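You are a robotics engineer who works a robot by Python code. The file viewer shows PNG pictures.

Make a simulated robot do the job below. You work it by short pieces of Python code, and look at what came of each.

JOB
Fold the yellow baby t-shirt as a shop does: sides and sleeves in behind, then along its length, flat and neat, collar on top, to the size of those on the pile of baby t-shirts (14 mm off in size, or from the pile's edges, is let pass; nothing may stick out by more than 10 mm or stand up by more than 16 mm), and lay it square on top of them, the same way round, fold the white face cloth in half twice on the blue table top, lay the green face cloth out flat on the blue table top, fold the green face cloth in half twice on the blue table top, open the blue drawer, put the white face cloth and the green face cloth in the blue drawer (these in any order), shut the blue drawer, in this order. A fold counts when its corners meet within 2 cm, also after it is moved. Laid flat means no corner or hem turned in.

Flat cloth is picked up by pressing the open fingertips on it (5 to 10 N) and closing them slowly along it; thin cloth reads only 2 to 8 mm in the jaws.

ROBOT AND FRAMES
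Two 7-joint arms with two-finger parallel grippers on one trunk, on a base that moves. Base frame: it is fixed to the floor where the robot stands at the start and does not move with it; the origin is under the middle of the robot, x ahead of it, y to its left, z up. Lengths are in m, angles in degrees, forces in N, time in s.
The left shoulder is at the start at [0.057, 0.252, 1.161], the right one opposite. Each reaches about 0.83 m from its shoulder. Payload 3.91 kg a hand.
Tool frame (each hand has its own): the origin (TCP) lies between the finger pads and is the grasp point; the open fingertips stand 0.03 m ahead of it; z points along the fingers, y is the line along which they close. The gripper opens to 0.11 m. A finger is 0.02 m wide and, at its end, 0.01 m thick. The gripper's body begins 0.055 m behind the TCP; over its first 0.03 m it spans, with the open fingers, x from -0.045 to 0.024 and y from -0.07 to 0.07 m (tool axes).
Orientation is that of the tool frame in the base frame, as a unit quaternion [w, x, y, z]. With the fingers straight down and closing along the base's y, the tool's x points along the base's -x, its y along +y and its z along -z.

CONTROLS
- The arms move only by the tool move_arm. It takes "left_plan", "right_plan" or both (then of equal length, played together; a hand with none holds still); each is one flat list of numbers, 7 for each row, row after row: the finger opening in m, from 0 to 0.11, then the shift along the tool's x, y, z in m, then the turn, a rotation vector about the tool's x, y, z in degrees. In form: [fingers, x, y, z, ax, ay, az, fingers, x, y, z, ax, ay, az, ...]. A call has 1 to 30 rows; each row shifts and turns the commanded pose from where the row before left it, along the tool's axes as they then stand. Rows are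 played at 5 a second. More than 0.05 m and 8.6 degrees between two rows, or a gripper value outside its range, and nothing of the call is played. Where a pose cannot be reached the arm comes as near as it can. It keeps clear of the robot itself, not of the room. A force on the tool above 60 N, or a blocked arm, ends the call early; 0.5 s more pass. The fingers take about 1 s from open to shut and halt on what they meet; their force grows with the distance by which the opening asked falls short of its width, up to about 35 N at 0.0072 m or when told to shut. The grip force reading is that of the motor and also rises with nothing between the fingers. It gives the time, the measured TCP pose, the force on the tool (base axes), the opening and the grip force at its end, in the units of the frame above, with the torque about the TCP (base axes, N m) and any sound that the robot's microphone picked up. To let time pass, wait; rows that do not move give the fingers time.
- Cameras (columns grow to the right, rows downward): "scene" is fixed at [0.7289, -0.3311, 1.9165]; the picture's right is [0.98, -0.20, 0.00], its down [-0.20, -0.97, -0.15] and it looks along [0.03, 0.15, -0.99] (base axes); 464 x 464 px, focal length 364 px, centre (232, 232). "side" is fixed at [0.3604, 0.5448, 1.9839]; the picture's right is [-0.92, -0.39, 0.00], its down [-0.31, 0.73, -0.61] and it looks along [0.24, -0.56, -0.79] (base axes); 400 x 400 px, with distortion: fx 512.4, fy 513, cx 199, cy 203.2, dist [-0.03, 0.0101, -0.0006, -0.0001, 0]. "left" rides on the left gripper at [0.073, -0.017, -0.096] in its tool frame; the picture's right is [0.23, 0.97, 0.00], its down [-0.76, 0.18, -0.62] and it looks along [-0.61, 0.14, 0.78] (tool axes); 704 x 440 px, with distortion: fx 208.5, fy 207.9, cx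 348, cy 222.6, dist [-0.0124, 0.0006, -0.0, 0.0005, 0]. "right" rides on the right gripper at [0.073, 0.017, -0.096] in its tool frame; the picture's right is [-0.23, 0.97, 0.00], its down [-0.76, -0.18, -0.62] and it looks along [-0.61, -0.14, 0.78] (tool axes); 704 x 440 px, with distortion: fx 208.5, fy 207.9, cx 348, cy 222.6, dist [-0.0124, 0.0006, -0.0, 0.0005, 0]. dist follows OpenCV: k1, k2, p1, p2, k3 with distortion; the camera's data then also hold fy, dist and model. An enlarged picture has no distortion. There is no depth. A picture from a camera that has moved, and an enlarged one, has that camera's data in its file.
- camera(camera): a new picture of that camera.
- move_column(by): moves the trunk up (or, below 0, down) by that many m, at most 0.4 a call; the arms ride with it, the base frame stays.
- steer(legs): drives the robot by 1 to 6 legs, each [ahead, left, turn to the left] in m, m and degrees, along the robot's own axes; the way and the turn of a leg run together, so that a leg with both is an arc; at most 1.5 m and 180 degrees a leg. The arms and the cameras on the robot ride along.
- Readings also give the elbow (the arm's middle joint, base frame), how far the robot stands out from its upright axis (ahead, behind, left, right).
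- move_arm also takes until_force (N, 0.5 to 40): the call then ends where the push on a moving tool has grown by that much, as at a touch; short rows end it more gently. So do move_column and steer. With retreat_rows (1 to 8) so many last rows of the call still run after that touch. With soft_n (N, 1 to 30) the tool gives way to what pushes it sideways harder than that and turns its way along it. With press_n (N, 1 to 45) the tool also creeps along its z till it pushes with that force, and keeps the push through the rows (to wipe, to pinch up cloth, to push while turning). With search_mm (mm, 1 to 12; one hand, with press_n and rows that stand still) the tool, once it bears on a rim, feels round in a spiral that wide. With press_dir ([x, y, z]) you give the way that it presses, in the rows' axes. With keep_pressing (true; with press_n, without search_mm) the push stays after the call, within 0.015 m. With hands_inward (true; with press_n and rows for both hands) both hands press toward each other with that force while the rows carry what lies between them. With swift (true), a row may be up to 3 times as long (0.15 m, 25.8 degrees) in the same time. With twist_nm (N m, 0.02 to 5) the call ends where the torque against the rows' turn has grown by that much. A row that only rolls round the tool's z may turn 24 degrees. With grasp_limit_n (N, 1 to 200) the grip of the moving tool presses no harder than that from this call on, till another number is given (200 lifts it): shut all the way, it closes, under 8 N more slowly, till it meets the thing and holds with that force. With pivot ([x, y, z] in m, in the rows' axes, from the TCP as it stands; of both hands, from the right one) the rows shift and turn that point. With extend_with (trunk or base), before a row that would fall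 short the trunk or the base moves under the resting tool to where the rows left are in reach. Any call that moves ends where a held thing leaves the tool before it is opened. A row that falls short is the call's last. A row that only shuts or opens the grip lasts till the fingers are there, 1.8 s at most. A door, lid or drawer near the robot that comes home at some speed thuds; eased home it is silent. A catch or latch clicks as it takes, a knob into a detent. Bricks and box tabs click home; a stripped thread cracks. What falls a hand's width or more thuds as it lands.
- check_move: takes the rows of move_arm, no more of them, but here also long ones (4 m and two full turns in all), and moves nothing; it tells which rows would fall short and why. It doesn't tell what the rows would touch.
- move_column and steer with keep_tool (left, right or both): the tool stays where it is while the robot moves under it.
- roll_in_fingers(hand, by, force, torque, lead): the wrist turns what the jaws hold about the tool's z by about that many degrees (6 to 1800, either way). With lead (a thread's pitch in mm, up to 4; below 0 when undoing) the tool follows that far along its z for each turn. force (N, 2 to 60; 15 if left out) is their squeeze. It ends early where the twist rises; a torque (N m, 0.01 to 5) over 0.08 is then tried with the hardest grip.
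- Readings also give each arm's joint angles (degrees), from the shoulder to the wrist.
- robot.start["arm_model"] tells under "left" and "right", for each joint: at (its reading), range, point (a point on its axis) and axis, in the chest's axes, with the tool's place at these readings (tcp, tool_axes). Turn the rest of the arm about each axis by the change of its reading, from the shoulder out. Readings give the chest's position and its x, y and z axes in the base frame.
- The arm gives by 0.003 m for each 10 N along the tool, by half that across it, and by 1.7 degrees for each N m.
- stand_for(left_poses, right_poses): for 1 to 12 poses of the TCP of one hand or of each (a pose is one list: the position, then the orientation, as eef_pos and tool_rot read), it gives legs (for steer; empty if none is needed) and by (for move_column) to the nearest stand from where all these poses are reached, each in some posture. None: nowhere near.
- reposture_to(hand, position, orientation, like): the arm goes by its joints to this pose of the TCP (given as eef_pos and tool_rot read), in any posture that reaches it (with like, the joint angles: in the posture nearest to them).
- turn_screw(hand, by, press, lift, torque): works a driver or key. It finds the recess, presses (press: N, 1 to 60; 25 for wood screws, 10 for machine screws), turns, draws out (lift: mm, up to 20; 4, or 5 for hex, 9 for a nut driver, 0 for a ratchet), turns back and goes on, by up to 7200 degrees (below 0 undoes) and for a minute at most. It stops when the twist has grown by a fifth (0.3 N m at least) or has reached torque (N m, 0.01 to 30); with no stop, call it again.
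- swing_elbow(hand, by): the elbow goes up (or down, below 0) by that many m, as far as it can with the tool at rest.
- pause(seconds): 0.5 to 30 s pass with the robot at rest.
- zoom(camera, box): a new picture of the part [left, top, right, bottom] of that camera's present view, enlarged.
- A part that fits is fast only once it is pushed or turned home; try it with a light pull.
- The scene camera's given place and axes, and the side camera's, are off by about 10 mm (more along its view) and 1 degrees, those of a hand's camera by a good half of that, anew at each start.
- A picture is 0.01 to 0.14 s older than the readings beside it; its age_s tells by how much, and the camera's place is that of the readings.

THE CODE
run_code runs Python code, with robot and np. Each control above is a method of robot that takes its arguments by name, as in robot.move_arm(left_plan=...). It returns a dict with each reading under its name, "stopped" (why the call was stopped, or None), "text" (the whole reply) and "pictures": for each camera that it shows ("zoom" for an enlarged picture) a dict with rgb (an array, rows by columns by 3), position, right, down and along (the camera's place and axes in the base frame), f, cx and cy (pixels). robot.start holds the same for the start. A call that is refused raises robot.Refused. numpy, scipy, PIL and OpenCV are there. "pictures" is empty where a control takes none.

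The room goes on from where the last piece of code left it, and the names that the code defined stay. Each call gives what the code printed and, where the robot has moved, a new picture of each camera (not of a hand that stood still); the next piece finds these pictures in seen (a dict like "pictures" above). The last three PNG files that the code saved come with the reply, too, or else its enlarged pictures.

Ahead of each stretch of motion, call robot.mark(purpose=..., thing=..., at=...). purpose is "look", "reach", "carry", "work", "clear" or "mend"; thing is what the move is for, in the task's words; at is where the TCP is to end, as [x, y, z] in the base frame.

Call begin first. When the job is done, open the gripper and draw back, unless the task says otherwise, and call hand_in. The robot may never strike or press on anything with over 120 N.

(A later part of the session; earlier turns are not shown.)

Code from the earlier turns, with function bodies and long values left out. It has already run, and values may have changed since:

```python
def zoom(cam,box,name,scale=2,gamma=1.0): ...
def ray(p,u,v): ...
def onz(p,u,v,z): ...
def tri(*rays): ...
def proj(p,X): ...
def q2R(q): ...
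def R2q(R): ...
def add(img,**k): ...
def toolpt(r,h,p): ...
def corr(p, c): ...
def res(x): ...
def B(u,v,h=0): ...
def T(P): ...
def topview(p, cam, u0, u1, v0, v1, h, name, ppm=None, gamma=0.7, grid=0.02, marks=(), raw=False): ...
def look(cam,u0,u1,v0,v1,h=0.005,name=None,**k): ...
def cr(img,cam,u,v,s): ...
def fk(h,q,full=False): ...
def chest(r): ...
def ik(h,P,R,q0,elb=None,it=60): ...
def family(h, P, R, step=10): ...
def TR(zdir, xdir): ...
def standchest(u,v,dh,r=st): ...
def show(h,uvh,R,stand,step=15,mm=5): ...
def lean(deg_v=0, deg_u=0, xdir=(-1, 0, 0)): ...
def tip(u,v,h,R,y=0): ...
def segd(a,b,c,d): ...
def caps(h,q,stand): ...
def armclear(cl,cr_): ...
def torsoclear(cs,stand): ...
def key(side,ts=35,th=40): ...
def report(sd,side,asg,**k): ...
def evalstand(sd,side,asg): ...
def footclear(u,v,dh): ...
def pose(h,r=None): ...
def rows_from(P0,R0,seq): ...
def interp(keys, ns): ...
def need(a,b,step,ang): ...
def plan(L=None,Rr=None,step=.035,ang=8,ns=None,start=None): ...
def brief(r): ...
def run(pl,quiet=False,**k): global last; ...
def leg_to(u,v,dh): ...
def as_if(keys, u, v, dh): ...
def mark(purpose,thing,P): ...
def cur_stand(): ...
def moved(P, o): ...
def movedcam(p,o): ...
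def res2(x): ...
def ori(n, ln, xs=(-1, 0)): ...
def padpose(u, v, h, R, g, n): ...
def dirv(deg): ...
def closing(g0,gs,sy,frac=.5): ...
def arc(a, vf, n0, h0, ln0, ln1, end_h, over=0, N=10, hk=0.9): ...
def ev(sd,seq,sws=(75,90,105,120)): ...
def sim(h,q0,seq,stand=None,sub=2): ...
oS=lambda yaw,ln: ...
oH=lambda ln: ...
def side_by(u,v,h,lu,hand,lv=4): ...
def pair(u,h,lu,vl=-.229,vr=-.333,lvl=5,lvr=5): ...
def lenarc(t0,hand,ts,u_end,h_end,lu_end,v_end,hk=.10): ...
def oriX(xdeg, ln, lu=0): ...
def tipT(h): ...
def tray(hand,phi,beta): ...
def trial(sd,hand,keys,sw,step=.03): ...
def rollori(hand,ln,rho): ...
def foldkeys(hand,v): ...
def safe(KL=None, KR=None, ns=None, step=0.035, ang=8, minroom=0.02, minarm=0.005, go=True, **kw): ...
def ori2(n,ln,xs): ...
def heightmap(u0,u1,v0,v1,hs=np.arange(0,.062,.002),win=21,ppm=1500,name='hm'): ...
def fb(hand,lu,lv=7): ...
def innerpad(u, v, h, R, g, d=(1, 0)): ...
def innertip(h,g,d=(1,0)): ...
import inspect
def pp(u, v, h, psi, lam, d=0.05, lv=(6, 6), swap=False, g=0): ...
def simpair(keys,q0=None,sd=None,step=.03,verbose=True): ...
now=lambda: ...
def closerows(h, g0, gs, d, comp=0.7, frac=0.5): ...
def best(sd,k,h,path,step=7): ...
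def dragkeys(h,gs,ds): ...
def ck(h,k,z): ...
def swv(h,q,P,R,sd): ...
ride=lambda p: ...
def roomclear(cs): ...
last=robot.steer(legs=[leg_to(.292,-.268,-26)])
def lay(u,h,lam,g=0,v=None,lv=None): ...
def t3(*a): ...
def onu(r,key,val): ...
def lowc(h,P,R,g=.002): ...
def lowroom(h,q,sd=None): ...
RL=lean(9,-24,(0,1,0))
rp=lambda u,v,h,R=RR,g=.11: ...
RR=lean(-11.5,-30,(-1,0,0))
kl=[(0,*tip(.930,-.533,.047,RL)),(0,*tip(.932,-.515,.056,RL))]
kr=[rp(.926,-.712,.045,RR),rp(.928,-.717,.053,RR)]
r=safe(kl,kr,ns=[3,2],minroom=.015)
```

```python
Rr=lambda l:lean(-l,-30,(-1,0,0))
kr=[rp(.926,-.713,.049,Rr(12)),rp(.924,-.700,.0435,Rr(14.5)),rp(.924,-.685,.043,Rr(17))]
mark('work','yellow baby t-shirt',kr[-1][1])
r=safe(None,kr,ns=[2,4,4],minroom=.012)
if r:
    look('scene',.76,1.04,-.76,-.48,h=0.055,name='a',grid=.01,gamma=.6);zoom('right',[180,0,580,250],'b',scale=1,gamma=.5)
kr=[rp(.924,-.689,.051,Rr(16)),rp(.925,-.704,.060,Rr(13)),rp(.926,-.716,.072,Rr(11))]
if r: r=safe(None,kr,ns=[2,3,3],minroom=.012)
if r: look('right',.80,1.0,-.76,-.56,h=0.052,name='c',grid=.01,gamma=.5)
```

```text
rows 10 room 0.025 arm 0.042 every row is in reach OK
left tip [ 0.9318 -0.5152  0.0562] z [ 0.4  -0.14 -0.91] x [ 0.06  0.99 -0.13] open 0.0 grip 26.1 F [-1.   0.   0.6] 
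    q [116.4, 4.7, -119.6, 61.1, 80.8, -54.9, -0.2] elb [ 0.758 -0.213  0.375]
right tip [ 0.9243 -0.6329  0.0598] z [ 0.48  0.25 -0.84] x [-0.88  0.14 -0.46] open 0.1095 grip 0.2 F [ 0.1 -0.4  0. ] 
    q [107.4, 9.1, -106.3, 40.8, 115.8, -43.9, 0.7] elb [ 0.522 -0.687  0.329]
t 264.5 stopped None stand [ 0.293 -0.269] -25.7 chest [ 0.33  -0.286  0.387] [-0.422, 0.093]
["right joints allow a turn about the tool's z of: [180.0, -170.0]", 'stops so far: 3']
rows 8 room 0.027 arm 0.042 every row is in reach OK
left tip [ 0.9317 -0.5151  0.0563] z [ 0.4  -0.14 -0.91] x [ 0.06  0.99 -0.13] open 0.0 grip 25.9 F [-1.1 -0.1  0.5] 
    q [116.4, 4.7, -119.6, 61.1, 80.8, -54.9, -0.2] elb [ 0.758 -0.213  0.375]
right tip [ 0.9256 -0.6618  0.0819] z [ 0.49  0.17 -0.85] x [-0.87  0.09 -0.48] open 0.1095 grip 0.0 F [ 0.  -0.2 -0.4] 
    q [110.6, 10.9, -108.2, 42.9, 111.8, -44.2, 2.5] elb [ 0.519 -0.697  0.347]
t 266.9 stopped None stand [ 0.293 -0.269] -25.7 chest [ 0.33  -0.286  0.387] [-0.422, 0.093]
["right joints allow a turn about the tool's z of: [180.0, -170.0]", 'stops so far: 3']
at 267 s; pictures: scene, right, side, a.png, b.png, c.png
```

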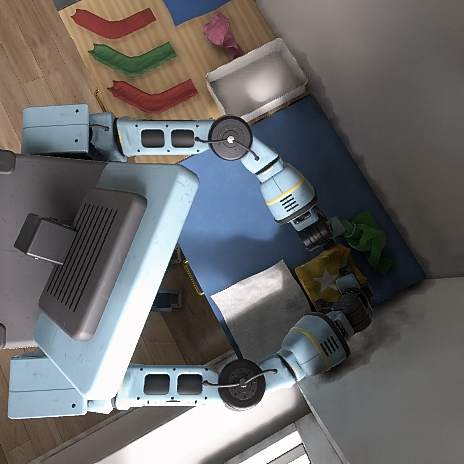

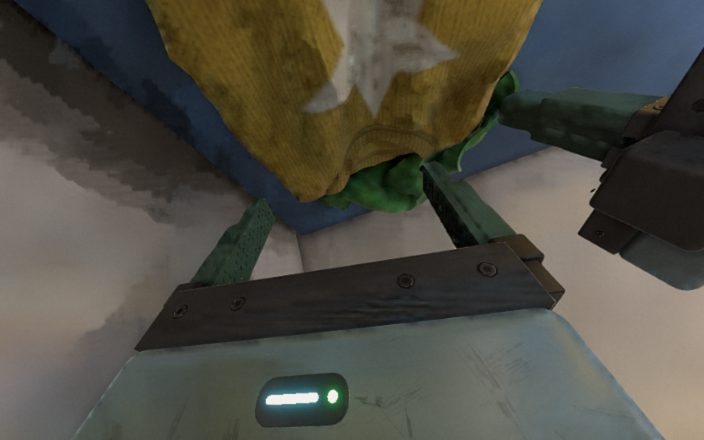

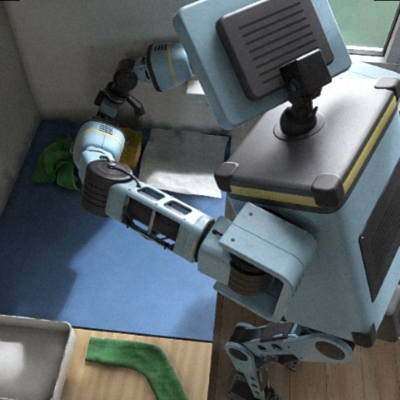

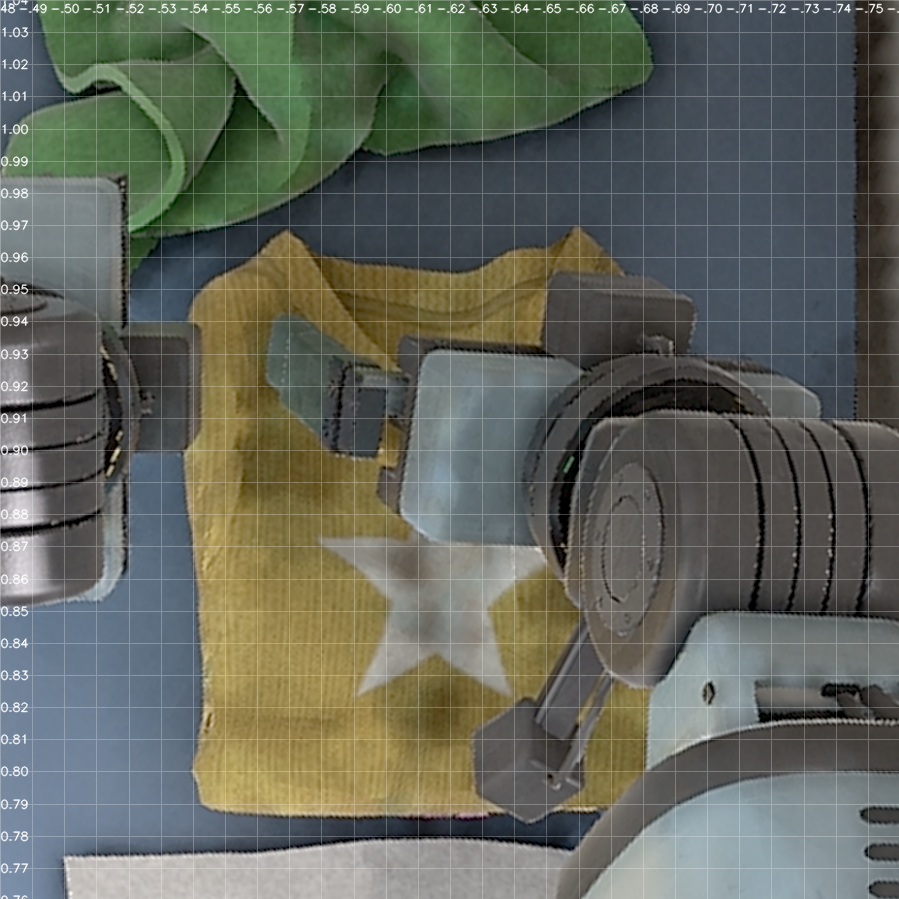

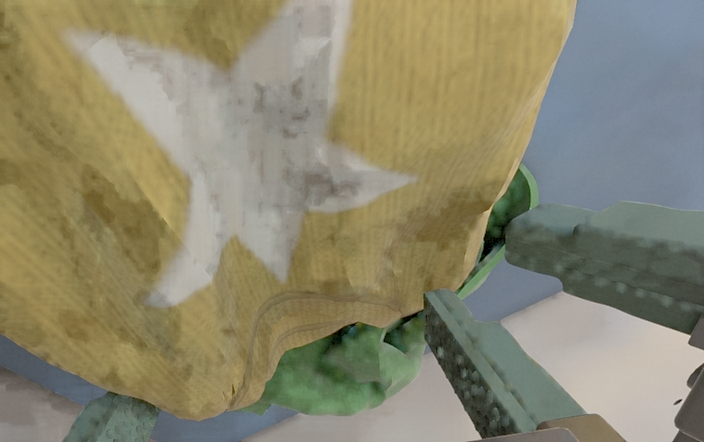

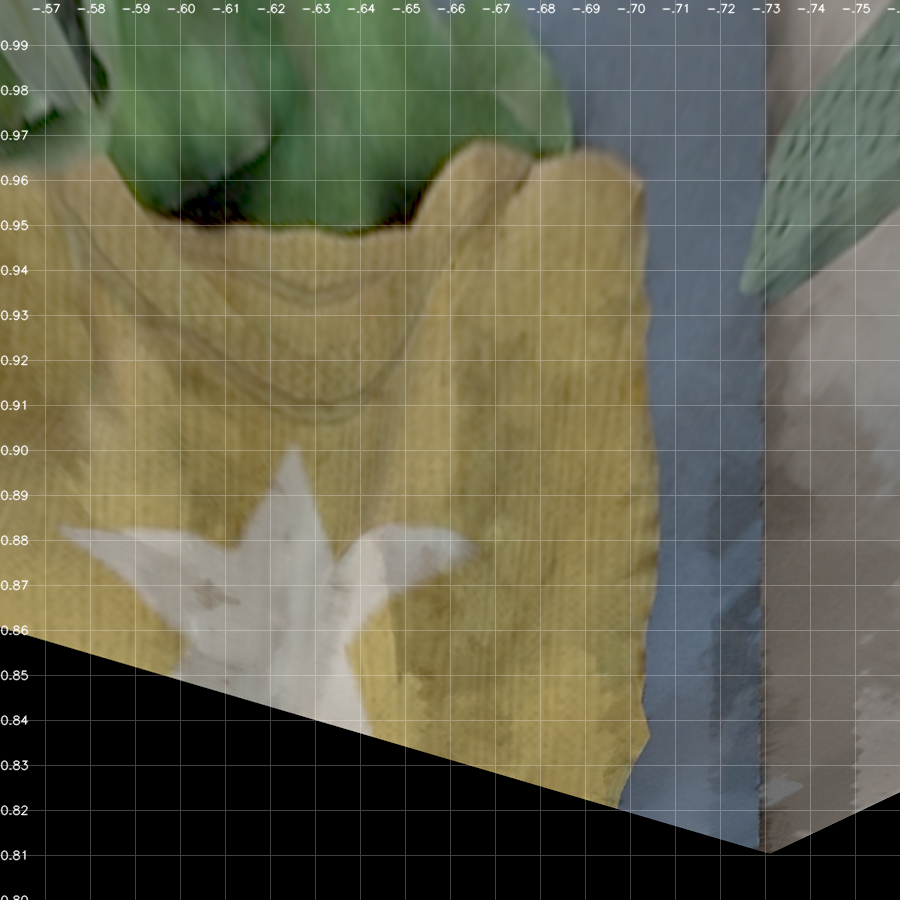

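```python
Rl=lambda l:lean(l,-24,(0,1,0))
kl=[(0,*tip(.922,-.521,.055,Rl(10))),(0,*tip(.918,-.531,.052,Rl(11))),(0,*tip(.916,-.545,.0475,Rl(13))),(0,*tip(.916,-.557,.047,Rl(15)))]
Rq=lean(-4,-14,(-1,0,0))
kr=[(.10,*tip(.895,-.662,.115,lean(-9,-25,(-1,0,0)))),(.08,*tip(.85,-.66,.14,lean(-6,-18,(-1,0,0)))),(.06,*tip(.81,-.655,.15,Rq)),(.05,*tip(.79,-.65,.15,lean(-3,-10,(-1,0,0))))]
simpair([now()]+list(zip(kl,kr)))
sq=interp([now()[1]]+kr,[3,3,4,4]);print([round(float(lowroom('right',a[0])),3) for a in sim('right',last['right_joint angles'],sq)])
safe(kl,kr,ns=[3,3,4,4],minroom=.015,go=False)
```

```text
1 n 2 err 0.000 0.000 arm 0.061 room 0.016 torso 0.060 [ 117    5 -120   63   79  -54    2] [ 118   15 -112   55  110  -49   10]
2 n 2 err 0.000 0.000 arm 0.050 room 0.014 torso 0.058 [ 116    3 -120   62   79  -53    2] [ 124   19 -115   66  109  -56   17]
3 n 2 err 0.000 0.000 arm 0.044 room 0.017 torso 0.055 [ 115    2 -119   60   79  -52    2] [ 129   23 -117   76  107  -58   22]
4 n 1 err 0.000 0.000 arm 0.039 room 0.026 torso 0.053 [ 114    1 -118   58   79  -50    1] [ 130   23 -118   78  108  -62   24]
[0.015, 0.016, 0.017, 0.019, 0.021, 0.024, 0.026, 0.028, 0.03, 0.032, 0.034, 0.036, 0.038, 0.039]
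rows 14 room 0.014 arm 0.039 every row is in reach NOT MOVED
{'left': array([ 114.,    1., -118.,   58.,   79.,  -50.,    1.]), 'right': array([ 130.,   23., -118.,   78.,  108.,  -62.,   24.])}
at 267 s; pictures: scene, side
```

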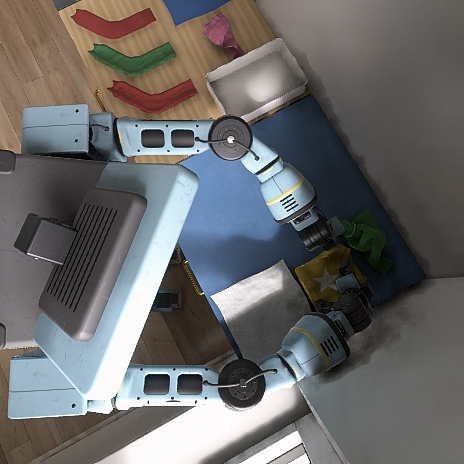

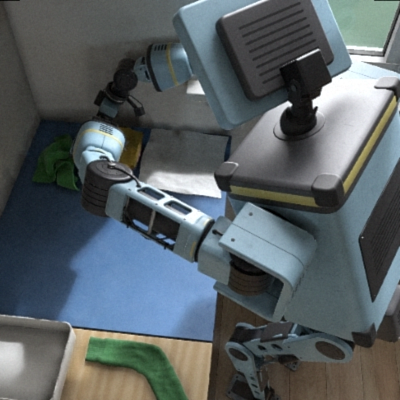

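```python
kr=[(.10,*tip(.895,-.655,.115,lean(-5,-25,(-1,0,0)))),(.08,*tip(.85,-.645,.14,lean(-1,-18,(-1,0,0)))),(.06,*tip(.80,-.635,.15,lean(0,-12,(-1,0,0)))),(.05,*tip(.76,-.625,.15,lean(0,-6,(-1,0,0))))]
simpair([now()]+list(zip(kl,kr)))
mark('work','yellow baby t-shirt',kl[-1][1])
r=safe(kl,kr,ns=[3,3,4,4],minroom=.018)
if r:
    look('scene',.76,1.04,-.76,-.48,h=0.055,name='a',grid=.01,gamma=.6);zoom('left',[60,140,420,330],'b',scale=1,gamma=.6)
    kl=[(0,*tip(.916,-.553,.055,Rl(14))),(0,*tip(.915,-.538,.065,Rl(12))),(.01,*tip(.905,-.51,.085,Rl(10))),(.03,*tip(.86,-.46,.11,lean(10,-15,(0.5,1,0))))]
    r=safe(kl,None,ns=[2,3,2,4])
    look('scene',.76,1.04,-.76,-.48,h=0.055,name='c',grid=.01,gamma=.6)
```

```text
1 n 2 err 0.000 0.000 arm 0.046 room 0.027 torso 0.060 [ 117    5 -120   63   79  -54    2] [ 120   14 -115   58  106  -47   16]
2 n 2 err 0.000 0.000 arm 0.025 room 0.031 torso 0.058 [ 116    3 -120   62   79  -53    2] [ 127   16 -119   69  105  -55   23]
3 n 2 err 0.000 0.000 arm 0.021 room 0.036 torso 0.055 [ 115    2 -119   60   79  -52    2] [ 132   20 -120   80  106  -59   28]
4 n 2 err 0.000 0.000 arm 0.024 room 0.043 torso 0.053 [ 114    1 -118   58   79  -50    1] [ 134   21 -121   85  108  -64   30]
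rows 14 room 0.027 arm 0.021 every row is in reach OK
left tip [ 0.9164 -0.5572  0.0475] z [ 0.4  -0.24 -0.89] x [ 0.1   0.97 -0.22] open 0.0 grip 26.4 F [-1.5  0.7  0.6] 
    q [113.8, 1.4, -117.7, 57.8, 78.2, -50.3, 0.7] elb [ 0.748 -0.23   0.359]
right tip [ 0.7598 -0.6241  0.1499] z [ 0.11  0.   -0.99] x [-0.99  0.   -0.11] open 0.0504 grip 0.0 F [ 0.1 -0.1 -0.2] 
    q [134.3, 21.2, -121.6, 85.7, 108.1, -63.2, 30.9] elb [ 0.47  -0.741  0.47 ]
t 270.2 stopped None stand [ 0.293 -0.269] -25.7 chest [ 0.331 -0.286  0.386] [-0.422, 0.093]
["left joints allow a turn about the tool's z of: [170.0, -180.0]", "right joints allow a turn about the tool's z of: [150.0, -200.0]", 'stops so far: 3']
rows 11 room 0.113 arm 0.026 every row is in reach OK
left tip [ 0.8597 -0.46    0.1098] z [ 0.26 -0.17 -0.95] x [ 0.46  0.89 -0.03] open 0.03 grip 0.1 F [-1.2  0.3  0. ] 
    q [126.9, 17.8, -118.3, 88.7, 85.5, -58.1, -17.7] elb [ 0.778 -0.139  0.435]
right tip [ 0.76   -0.6238  0.15  ] z [ 0.11  0.   -0.99] x [-0.99  0.   -0.11] open 0.0504 grip 0.1 F [ 0.1 -0.1 -0.2] 
    q [134.0, 21.1, -121.7, 85.5, 108.1, -63.1, 30.8] elb [ 0.47  -0.742  0.471]
t 272.7 stopped None stand [ 0.293 -0.268] -25.7 chest [ 0.33  -0.286  0.388] [-0.422, 0.093]
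["left joints allow a turn about the tool's z of: [150.0, -190.0]", 'stops so far: 3']
at 273 s; pictures: scene, right, left, side, a.png, b.png, c.png
```

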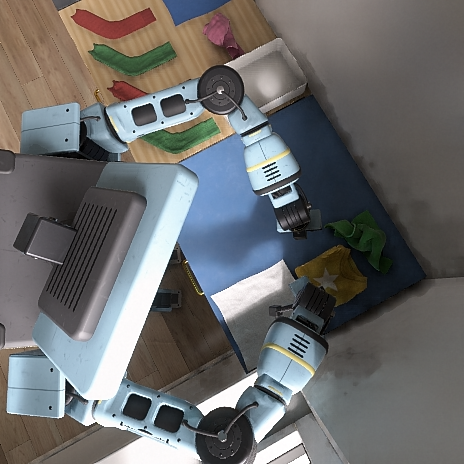

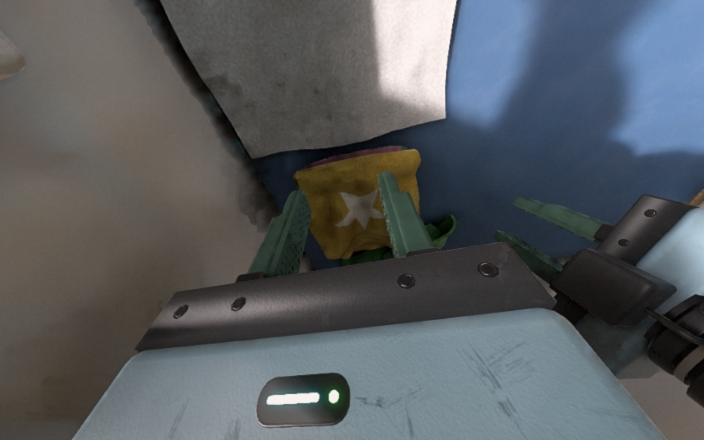

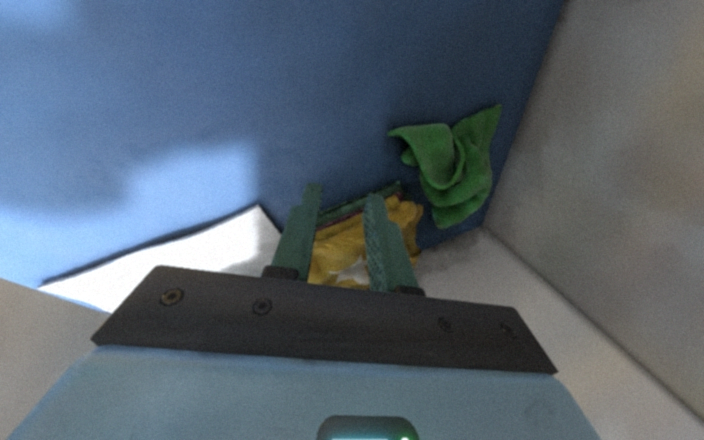

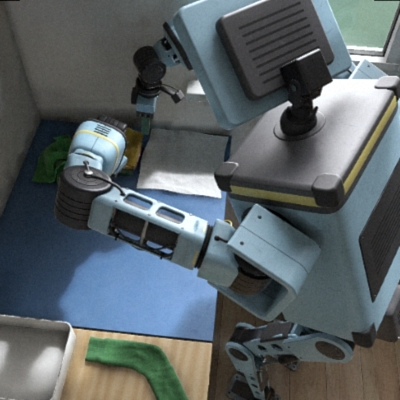

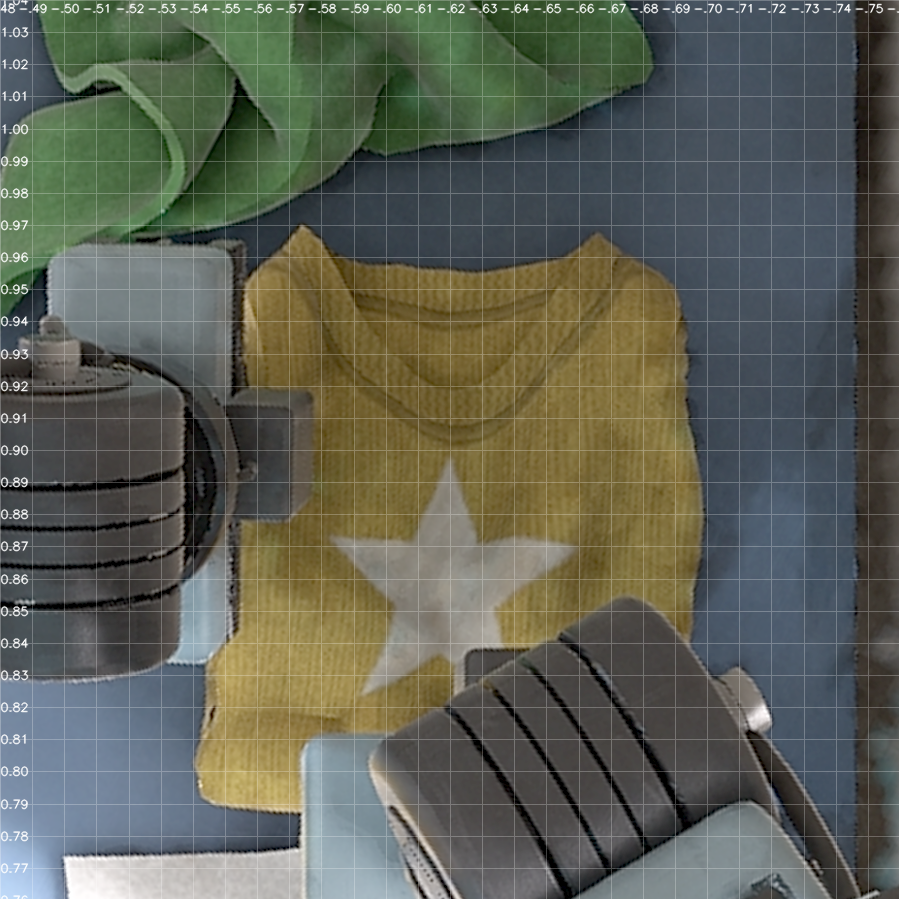

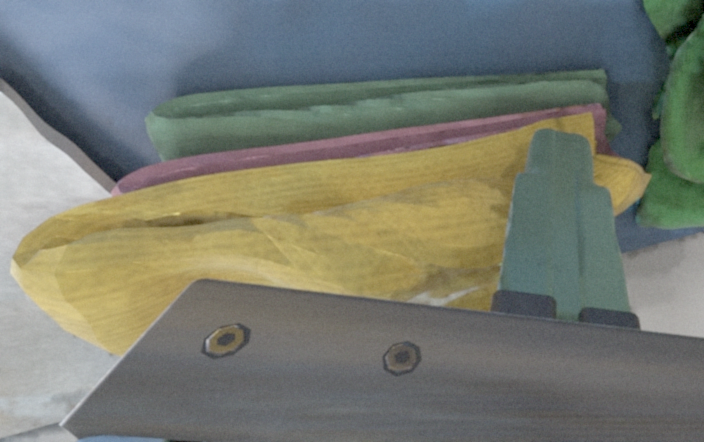

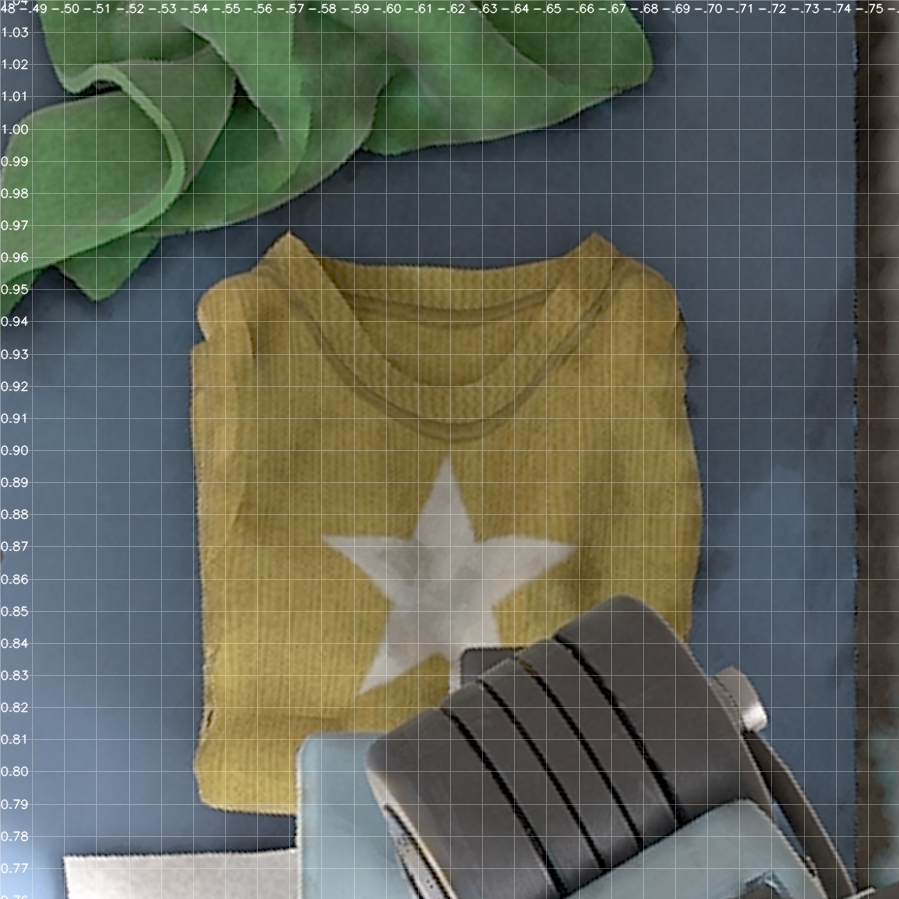

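```python
src=inspect.getsource(heightmap).replace("name='hm')","name='hm',cams=('scene','side'),hc=.025)").replace("for cam in('scene','side')","for cam in cams").replace("h=.025,name","h=hc,name")
exec(src)
H,q=heightmap(.785,.975,-.71,-.53,hs=np.arange(.035,.095,.002),cams=('scene','right'),hc=.06)
zoom('right',[270,130,450,275],'a',scale=2,gamma=.5);zoom('left',[280,165,450,295],'b',scale=1,gamma=.6);
```

```text
v: -537 -552 -567 -581 -596 -611 -625 -640 -655 -669 -684 -699
0.967    .   67    .    .    .   45    .   43   43   53    .    .
0.953   69   69    .    .    .   47   47   43    .   55   59    .
0.938    .    .    .    .    .    .   45    .    .   57   57    .
0.923    .    .    .    .    .    .    .   51   37    .   71   73
0.909   41   41    .    .   65    .   55   51   87   71   73   75
0.894   43    .    .    .   93   45    .    .    .    .   71   67
0.879   43    .    .    .    .    .    .   59   51   45   71   35
0.865   45   47    .    .   69    .    .   63   67   71   73   39
0.850   41   41    .    .    .    .    .   67   41    .    .    .
0.835   37   39    .    .   59   59    .    .    .    .    .    .
0.821   45   45    .    .    .   69    .    .    .    .    .    .
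0.806   47   51   63   59   41   89    .    .    .    .    .    .
0.791    .   55   55    .    .    .    .    .    .    .    .    .
at 273 s; pictures: tmp_right.png, a.png, b.png
```

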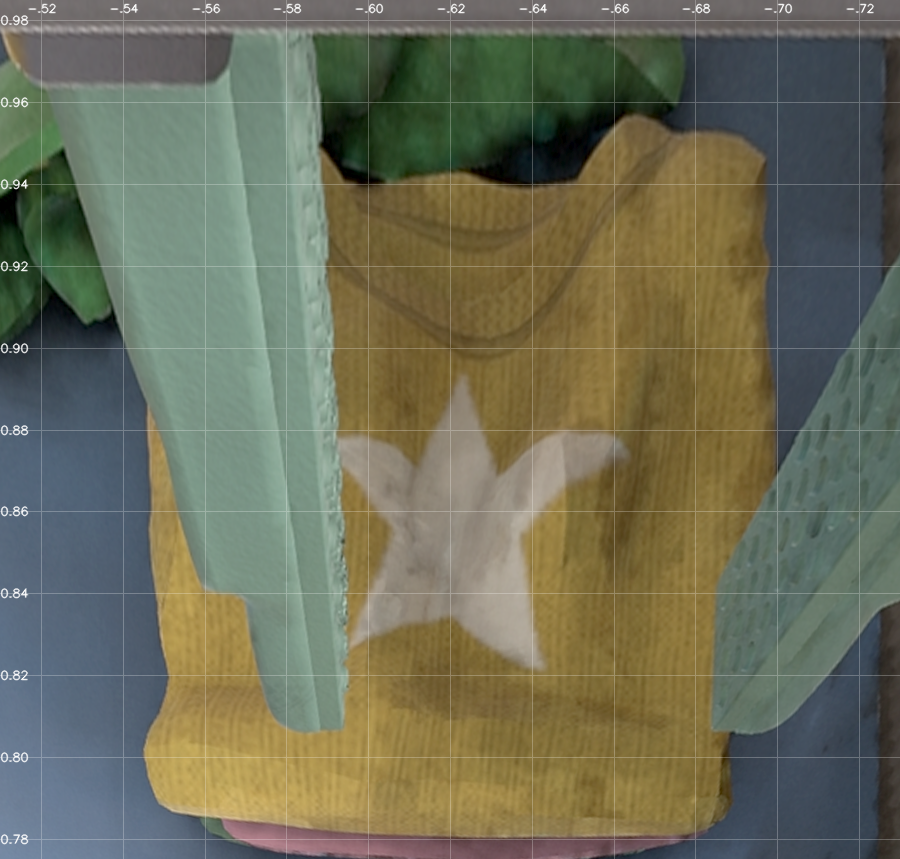

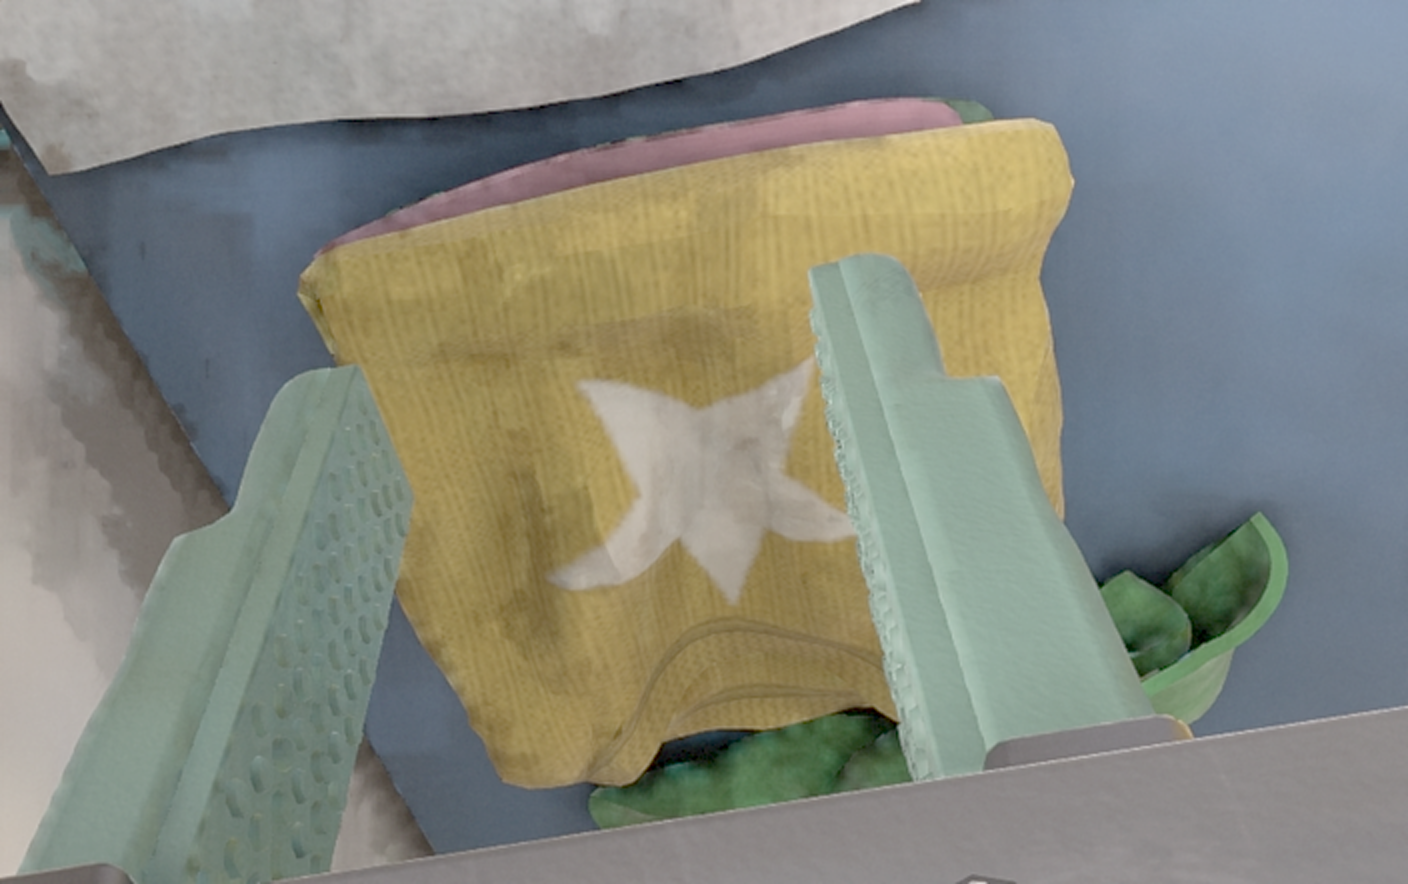

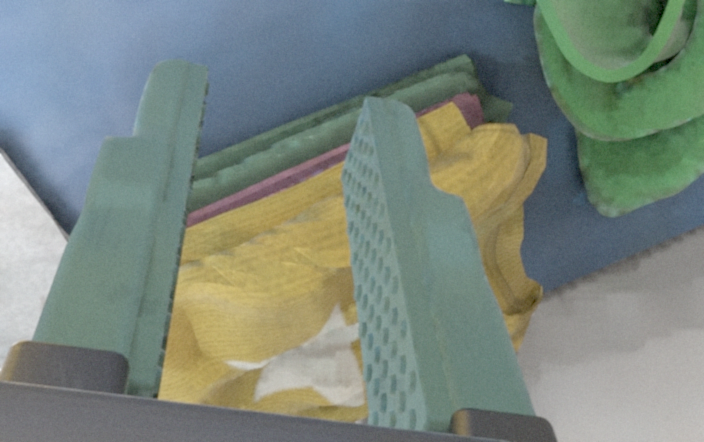

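```python
Rp=lean(1,-22,(-1,0,0))
kr=[rp(.86,-.704,.11,lean(1,-18,(-1,0,0)),.035),rp(.888,-.708,.080,Rp,.03),rp(.892,-.708,.047,Rp,.03)]
mark('work','yellow baby t-shirt',kr[-1][1])
sq=interp([now()[1]]+kr,[5,2,4]);print([round(float(lowroom('right',a[0])),3) for a in sim('right',last['right_joint angles'],sq)])
r=safe(None,kr,ns=[5,2,4],minroom=.015)
if r:
    zoom('right',[180,60,520,280],'a',scale=1,gamma=.5)
    kr=[rp(.890,-.708,.082,Rp,.03),rp(.85,-.695,.12,lean(1,-16,(-1,0,0)),.04),(.05,*tip(.76,-.625,.15,lean(0,-6,(-1,0,0))))]
    mark('clear','yellow baby t-shirt',kr[-1][1])
    r=safe(None,kr,ns=[3,2,4],minroom=.015)
    H,q=heightmap(.785,.975,-.71,-.53,hs=np.arange(.035,.095,.002),cams=('scene','right'),hc=.06)
    look('scene',.76,1.04,-.76,-.48,h=0.055,name='c',grid=.01,gamma=.6)
```

```text
[0.054, 0.038, 0.026, 0.017, 0.01, 0.006, 0.004, 0.004, 0.004, 0.004, 0.004]
rows 11 room 0.020 arm 0.090 every row is in reach OK
left tip [ 0.8599 -0.4606  0.1094] z [ 0.26 -0.16 -0.95] x [ 0.46  0.89 -0.03] open 0.03 grip 0.0 F [-0.8 -0.2  0. ] 
    q [126.9, 17.7, -118.2, 88.5, 85.6, -58.2, -17.6] elb [ 0.778 -0.139  0.435]
right tip [ 0.8922 -0.6929  0.047 ] z [ 0.37 -0.01 -0.93] x [-0.93 -0.01 -0.37] open 0.0294 grip 0.2 F [-0.1 -0.4  0.5] 
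    q [112.6, 10.4, -117.9, 46.3, 104.5, -47.1, 9.0] elb [ 0.519 -0.696  0.354]
t 275.3 stopped None stand [ 0.293 -0.269] -25.7 chest [ 0.33  -0.286  0.387] [-0.422, 0.093]
["right joints allow a turn about the tool's z of: [170.0, -180.0]", 'stops so far: 3']
rows 9 room 0.025 arm 0.082 every row is in reach OK
left tip [ 0.86   -0.4606  0.1093] z [ 0.26 -0.16 -0.95] x [ 0.46  0.89 -0.03] open 0.03 grip 0.1 F [-1.2  0.4 -0.2] 
    q [126.8, 17.7, -118.3, 88.5, 85.6, -58.2, -17.6] elb [ 0.778 -0.139  0.435]
right tip [ 0.7598 -0.6251  0.1492] z [ 0.1  -0.   -0.99] x [-0.99 -0.   -0.1 ] open 0.051 grip 0.0 F [ 0.5 -0.5 -0.4] 
    q [134.1, 21.0, -122.1, 85.3, 108.5, -63.0, 30.3] elb [ 0.47  -0.74   0.472]
t 277.8 stopped None stand [ 0.293 -0.269] -25.7 chest [ 0.33  -0.286  0.388] [-0.422, 0.093]
["right joints allow a turn about the tool's z of: [150.0, -200.0]", 'stops so far: 3']
   v: -537 -552 -567 -581 -596 -611 -625 -640 -655 -669 -684 -699
0.967   65   63    .    .    .   45   47   43   43   53    .    .
0.953    .   67    .    .    .   47   47   45    .    .   61    .
0.938    .    .    .    .   45    .   47   47    .   35    .    .
0.923    .    .    .    .    .    .    .   51    .   53   71   71
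0.909   37    .    .    .   69    .    .   53    .   79   75   75
0.894   41    .    .    .   93   67   61    .   39   79   81   69
0.879   41    .    .    .    .    .   73   57   69   67   71   69
0.865   43   45    .    .    .    .   49   49   71    .   79   35
0.850   39   39    .    .    .    .    .   61    .    .    .    .
0.835   35   37    .    .    .   61    .    .    .    .    .    .
0.821   43    .    .    .    .    .    .    .    .    .    .    .
0.806   47   51   63   63    .   91    .    .    .    .    .    .
0.791    .   57   59   89    .   77    .    .    .    .    .    .
at 278 s; pictures: scene, side, tmp_scene.png, tmp_right.png, c.png
```

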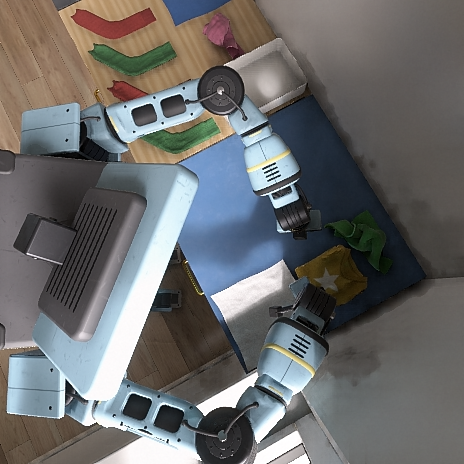

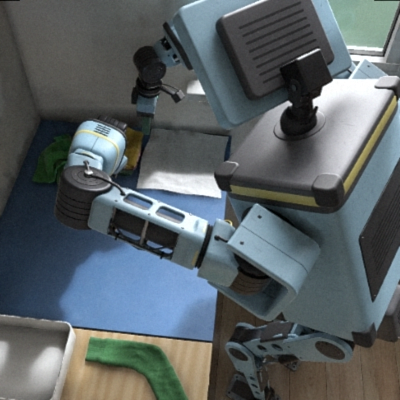

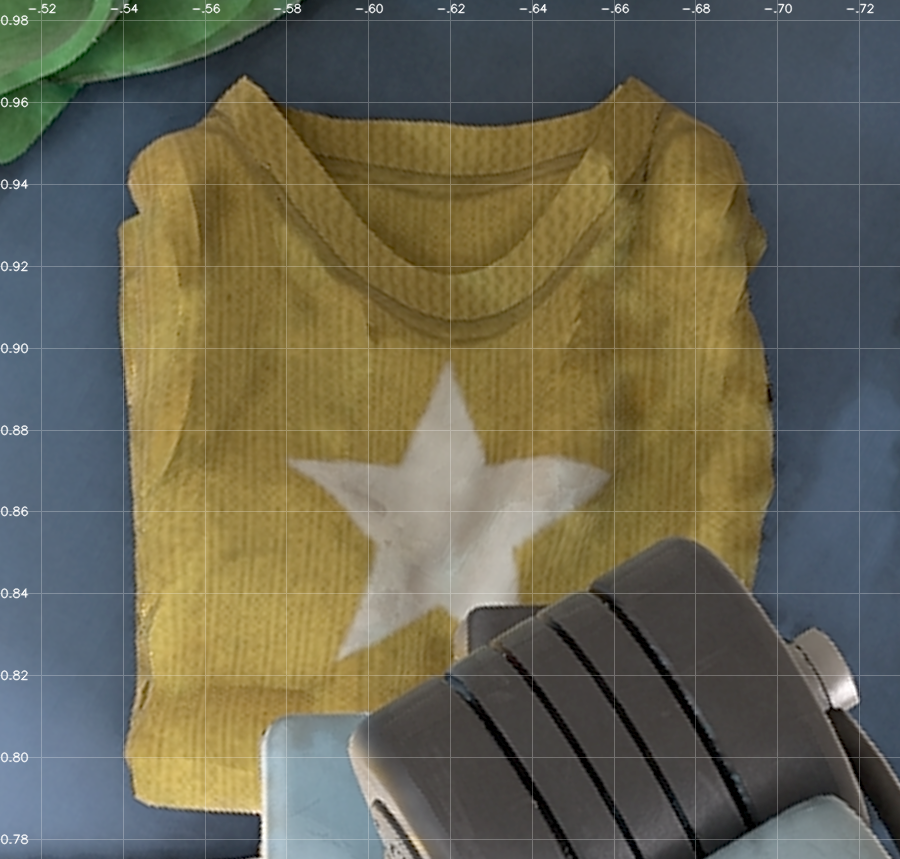

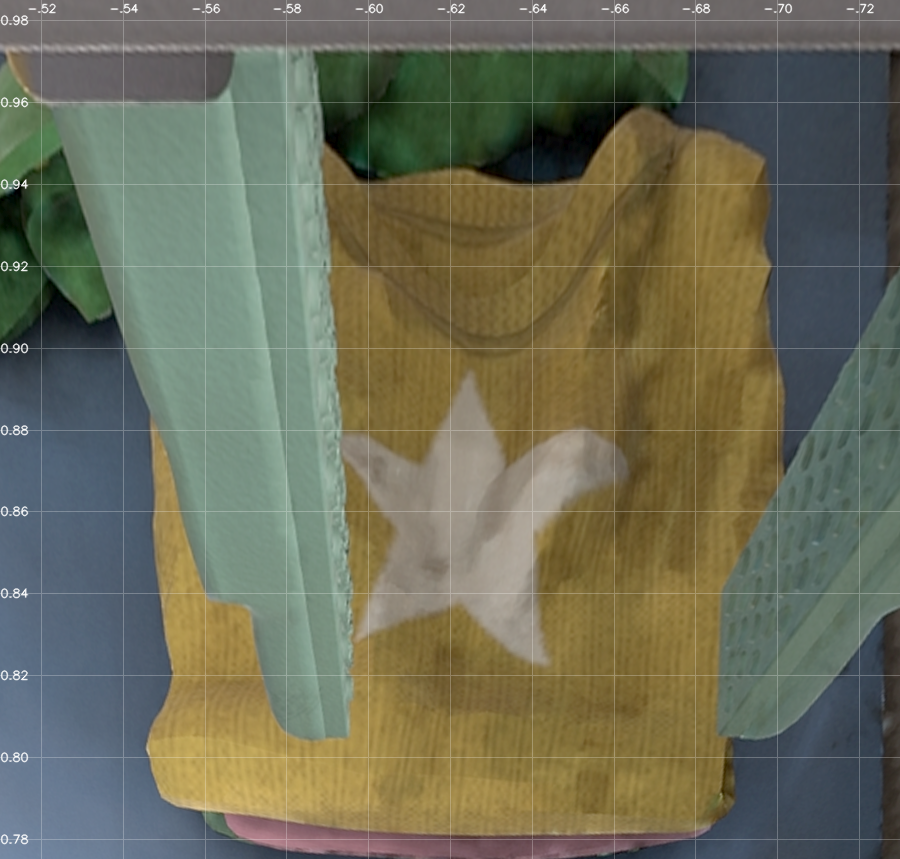

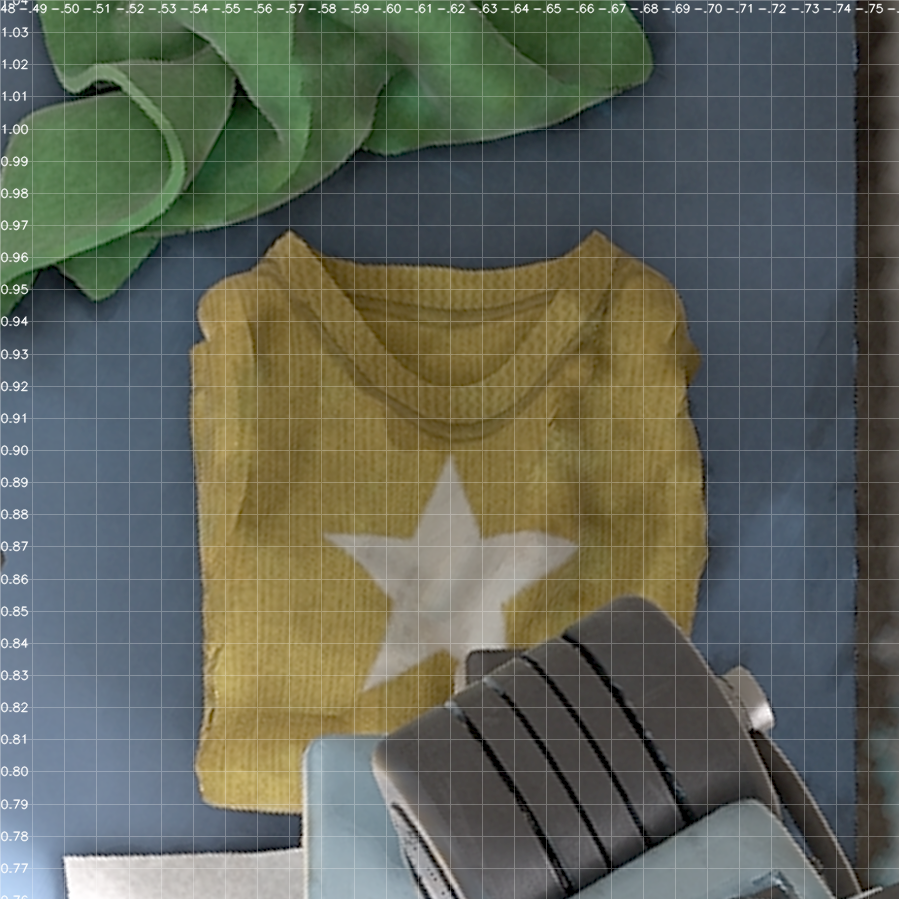

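```python
SC=np.array(robot.start['pictures']['side']['position'])
def blocked(h,q,pts,cam=SC,sd=None):
    cs=caps(h,q,sd or cur_stand());return [round(float(min(segd(cam,B(*p),a,b)-r for a,b,r in cs)),3) for p in pts]
pts=[(.80,-.55,.06),(.80,-.70,.06),(.87,-.62,.06),(.95,-.55,.06),(.95,-.70,.06)]
for (u,v,h,lv,lu) in [(.78,-.48,.04,8,0),(.77,-.47,.05,20,-15),(.76,-.42,.06,20,-15),(.74,-.38,.08,15,-10),(.72,-.34,.08,10,-10),(.70,-.40,.06,15,-20),(.68,-.42,.06,10,-20)]:
    k=(.03,*tip(u,v,h,lean(lv,lu,(1,0,0))));sq=interp([now()[0],k],[10]);o=sim('left',last['left_joint angles'],sq)
    print(u,v,h,lv,lu,round(o[-1][1],3),o[-1][0].round(),blocked('left',o[-1][0],pts))
```

```text
0.78 -0.48 0.04 8 0 0.0 [ 117.   13. -116.   84.   95.  -57.  -84.] [-0.037, 0.009, -0.025, 0.013, 0.046]
0.77 -0.47 0.05 20 -15 0.0 [ 126.   15. -127.  105.   64.  -45.  -48.] [-0.026, 0.049, 0.021, 0.009, 0.076]
0.76 -0.42 0.06 20 -15 0.0 [ 129.   23. -129.  116.   58.  -46.  -43.] [-0.001, 0.068, 0.043, 0.034, 0.094]
0.74 -0.38 0.08 15 -10 0.0 [ 132.   28. -127.  121.   69.  -50.  -52.] [-0.002, 0.06, 0.044, 0.04, 0.097]
0.72 -0.34 0.08 10 -10 0.0 [ 134.   30. -129.  128.   70.  -54.  -51.] [0.008, 0.077, 0.064, 0.047, 0.107]
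0.7 -0.4 0.06 15 -20 0.0 [ 131.   14. -130.  125.   54.  -58.  -27.] [-0.006, 0.068, 0.028, -0.009, 0.073]
0.68 -0.42 0.06 10 -20 0.0 [ 131.    7. -128.  121.   63.  -61.  -29.] [-0.018, 0.038, -0.006, -0.023, 0.045]
at 278 s; pictures: none, as the robot has not moved
```

```python
k=(.03,*tip(.762,-.43,.06,lean(20,-15,(1,0,0))))
mark('reach','white face cloth',k[1])
r=safe([k],None,ns=[9])
H,q=heightmap(.785,.975,-.71,-.53,hs=np.arange(.03,.095,.001),hc=.06,win=15)
import matplotlib;matplotlib.use('Agg')
```

```text
rows 9 room 0.124 arm 0.080 every row is in reach OK
left tip [ 0.7614 -0.4294  0.0605] z [ 0.24 -0.34 -0.91] x [0.97 0.08 0.23] open 0.03 grip 0.0 F [-1.2 -0.2  0. ] 
    q [126.5, 22.9, -126.0, 113.8, 59.2, -47.9, -45.7] elb [ 0.784 -0.107  0.428]
right tip [ 0.7598 -0.6251  0.1492] z [ 0.1  -0.   -0.99] x [-0.99 -0.   -0.1 ] open 0.051 grip 0.1 F [ 0.1 -0.  -0.1] 
    q [134.1, 20.9, -122.1, 85.4, 108.4, -63.0, 30.3] elb [ 0.47  -0.74   0.472]
t 280.2 stopped None stand [ 0.293 -0.269] -25.7 chest [ 0.33  -0.286  0.388] [-0.422, 0.093]
["left joints allow a turn about the tool's z of: [140.0, -300.0]", 'stops so far: 3']
   v: -537 -552 -567 -581 -596 -611 -625 -640 -655 -669 -684 -699
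0.967   47    .   45   53   44   35   39   30   48   94   83   68
0.953    .   52    .   57   58   44   39   58    .    .   56   30
0.938   35   94    .   61   59    .   58    .   68   65   65    .
0.923   35   73    .   63    .    .   58   60    .   64   66   57
0.909   62   75    .   63   63    .   62   61   64   61   64   59
0.894   60   74   60   62   67   58   56    .   57   59   62   57
0.879    .   75    .   67    .   58   57   58   59    .   52   55
0.865    .    .   68   68    .   60   58   69   65   61   56   54
0.850    .    .   69    .   65    .   63   68   35    .    .   57
0.835    .    .   75    .   68   61   40    .   30    .    .    .
0.821    .    .    .    .   67    .    .    .    .    .    .   62
0.806    .    .    .    .    .    .    .    .    .    .    .    .
0.791    .    .    .   94    .    .    .    .    .    .    .    .
Traceback (most recent call last):
  File "code113", line 5, in <module>
    import matplotlib;matplotlib.use('Agg')
    ^^^^^^^^^^^^^^^^^
ModuleNotFoundError: No module named 'matplotlib'
at 280 s; pictures: scene, left, side, tmp_scene.png, tmp_side.png
```

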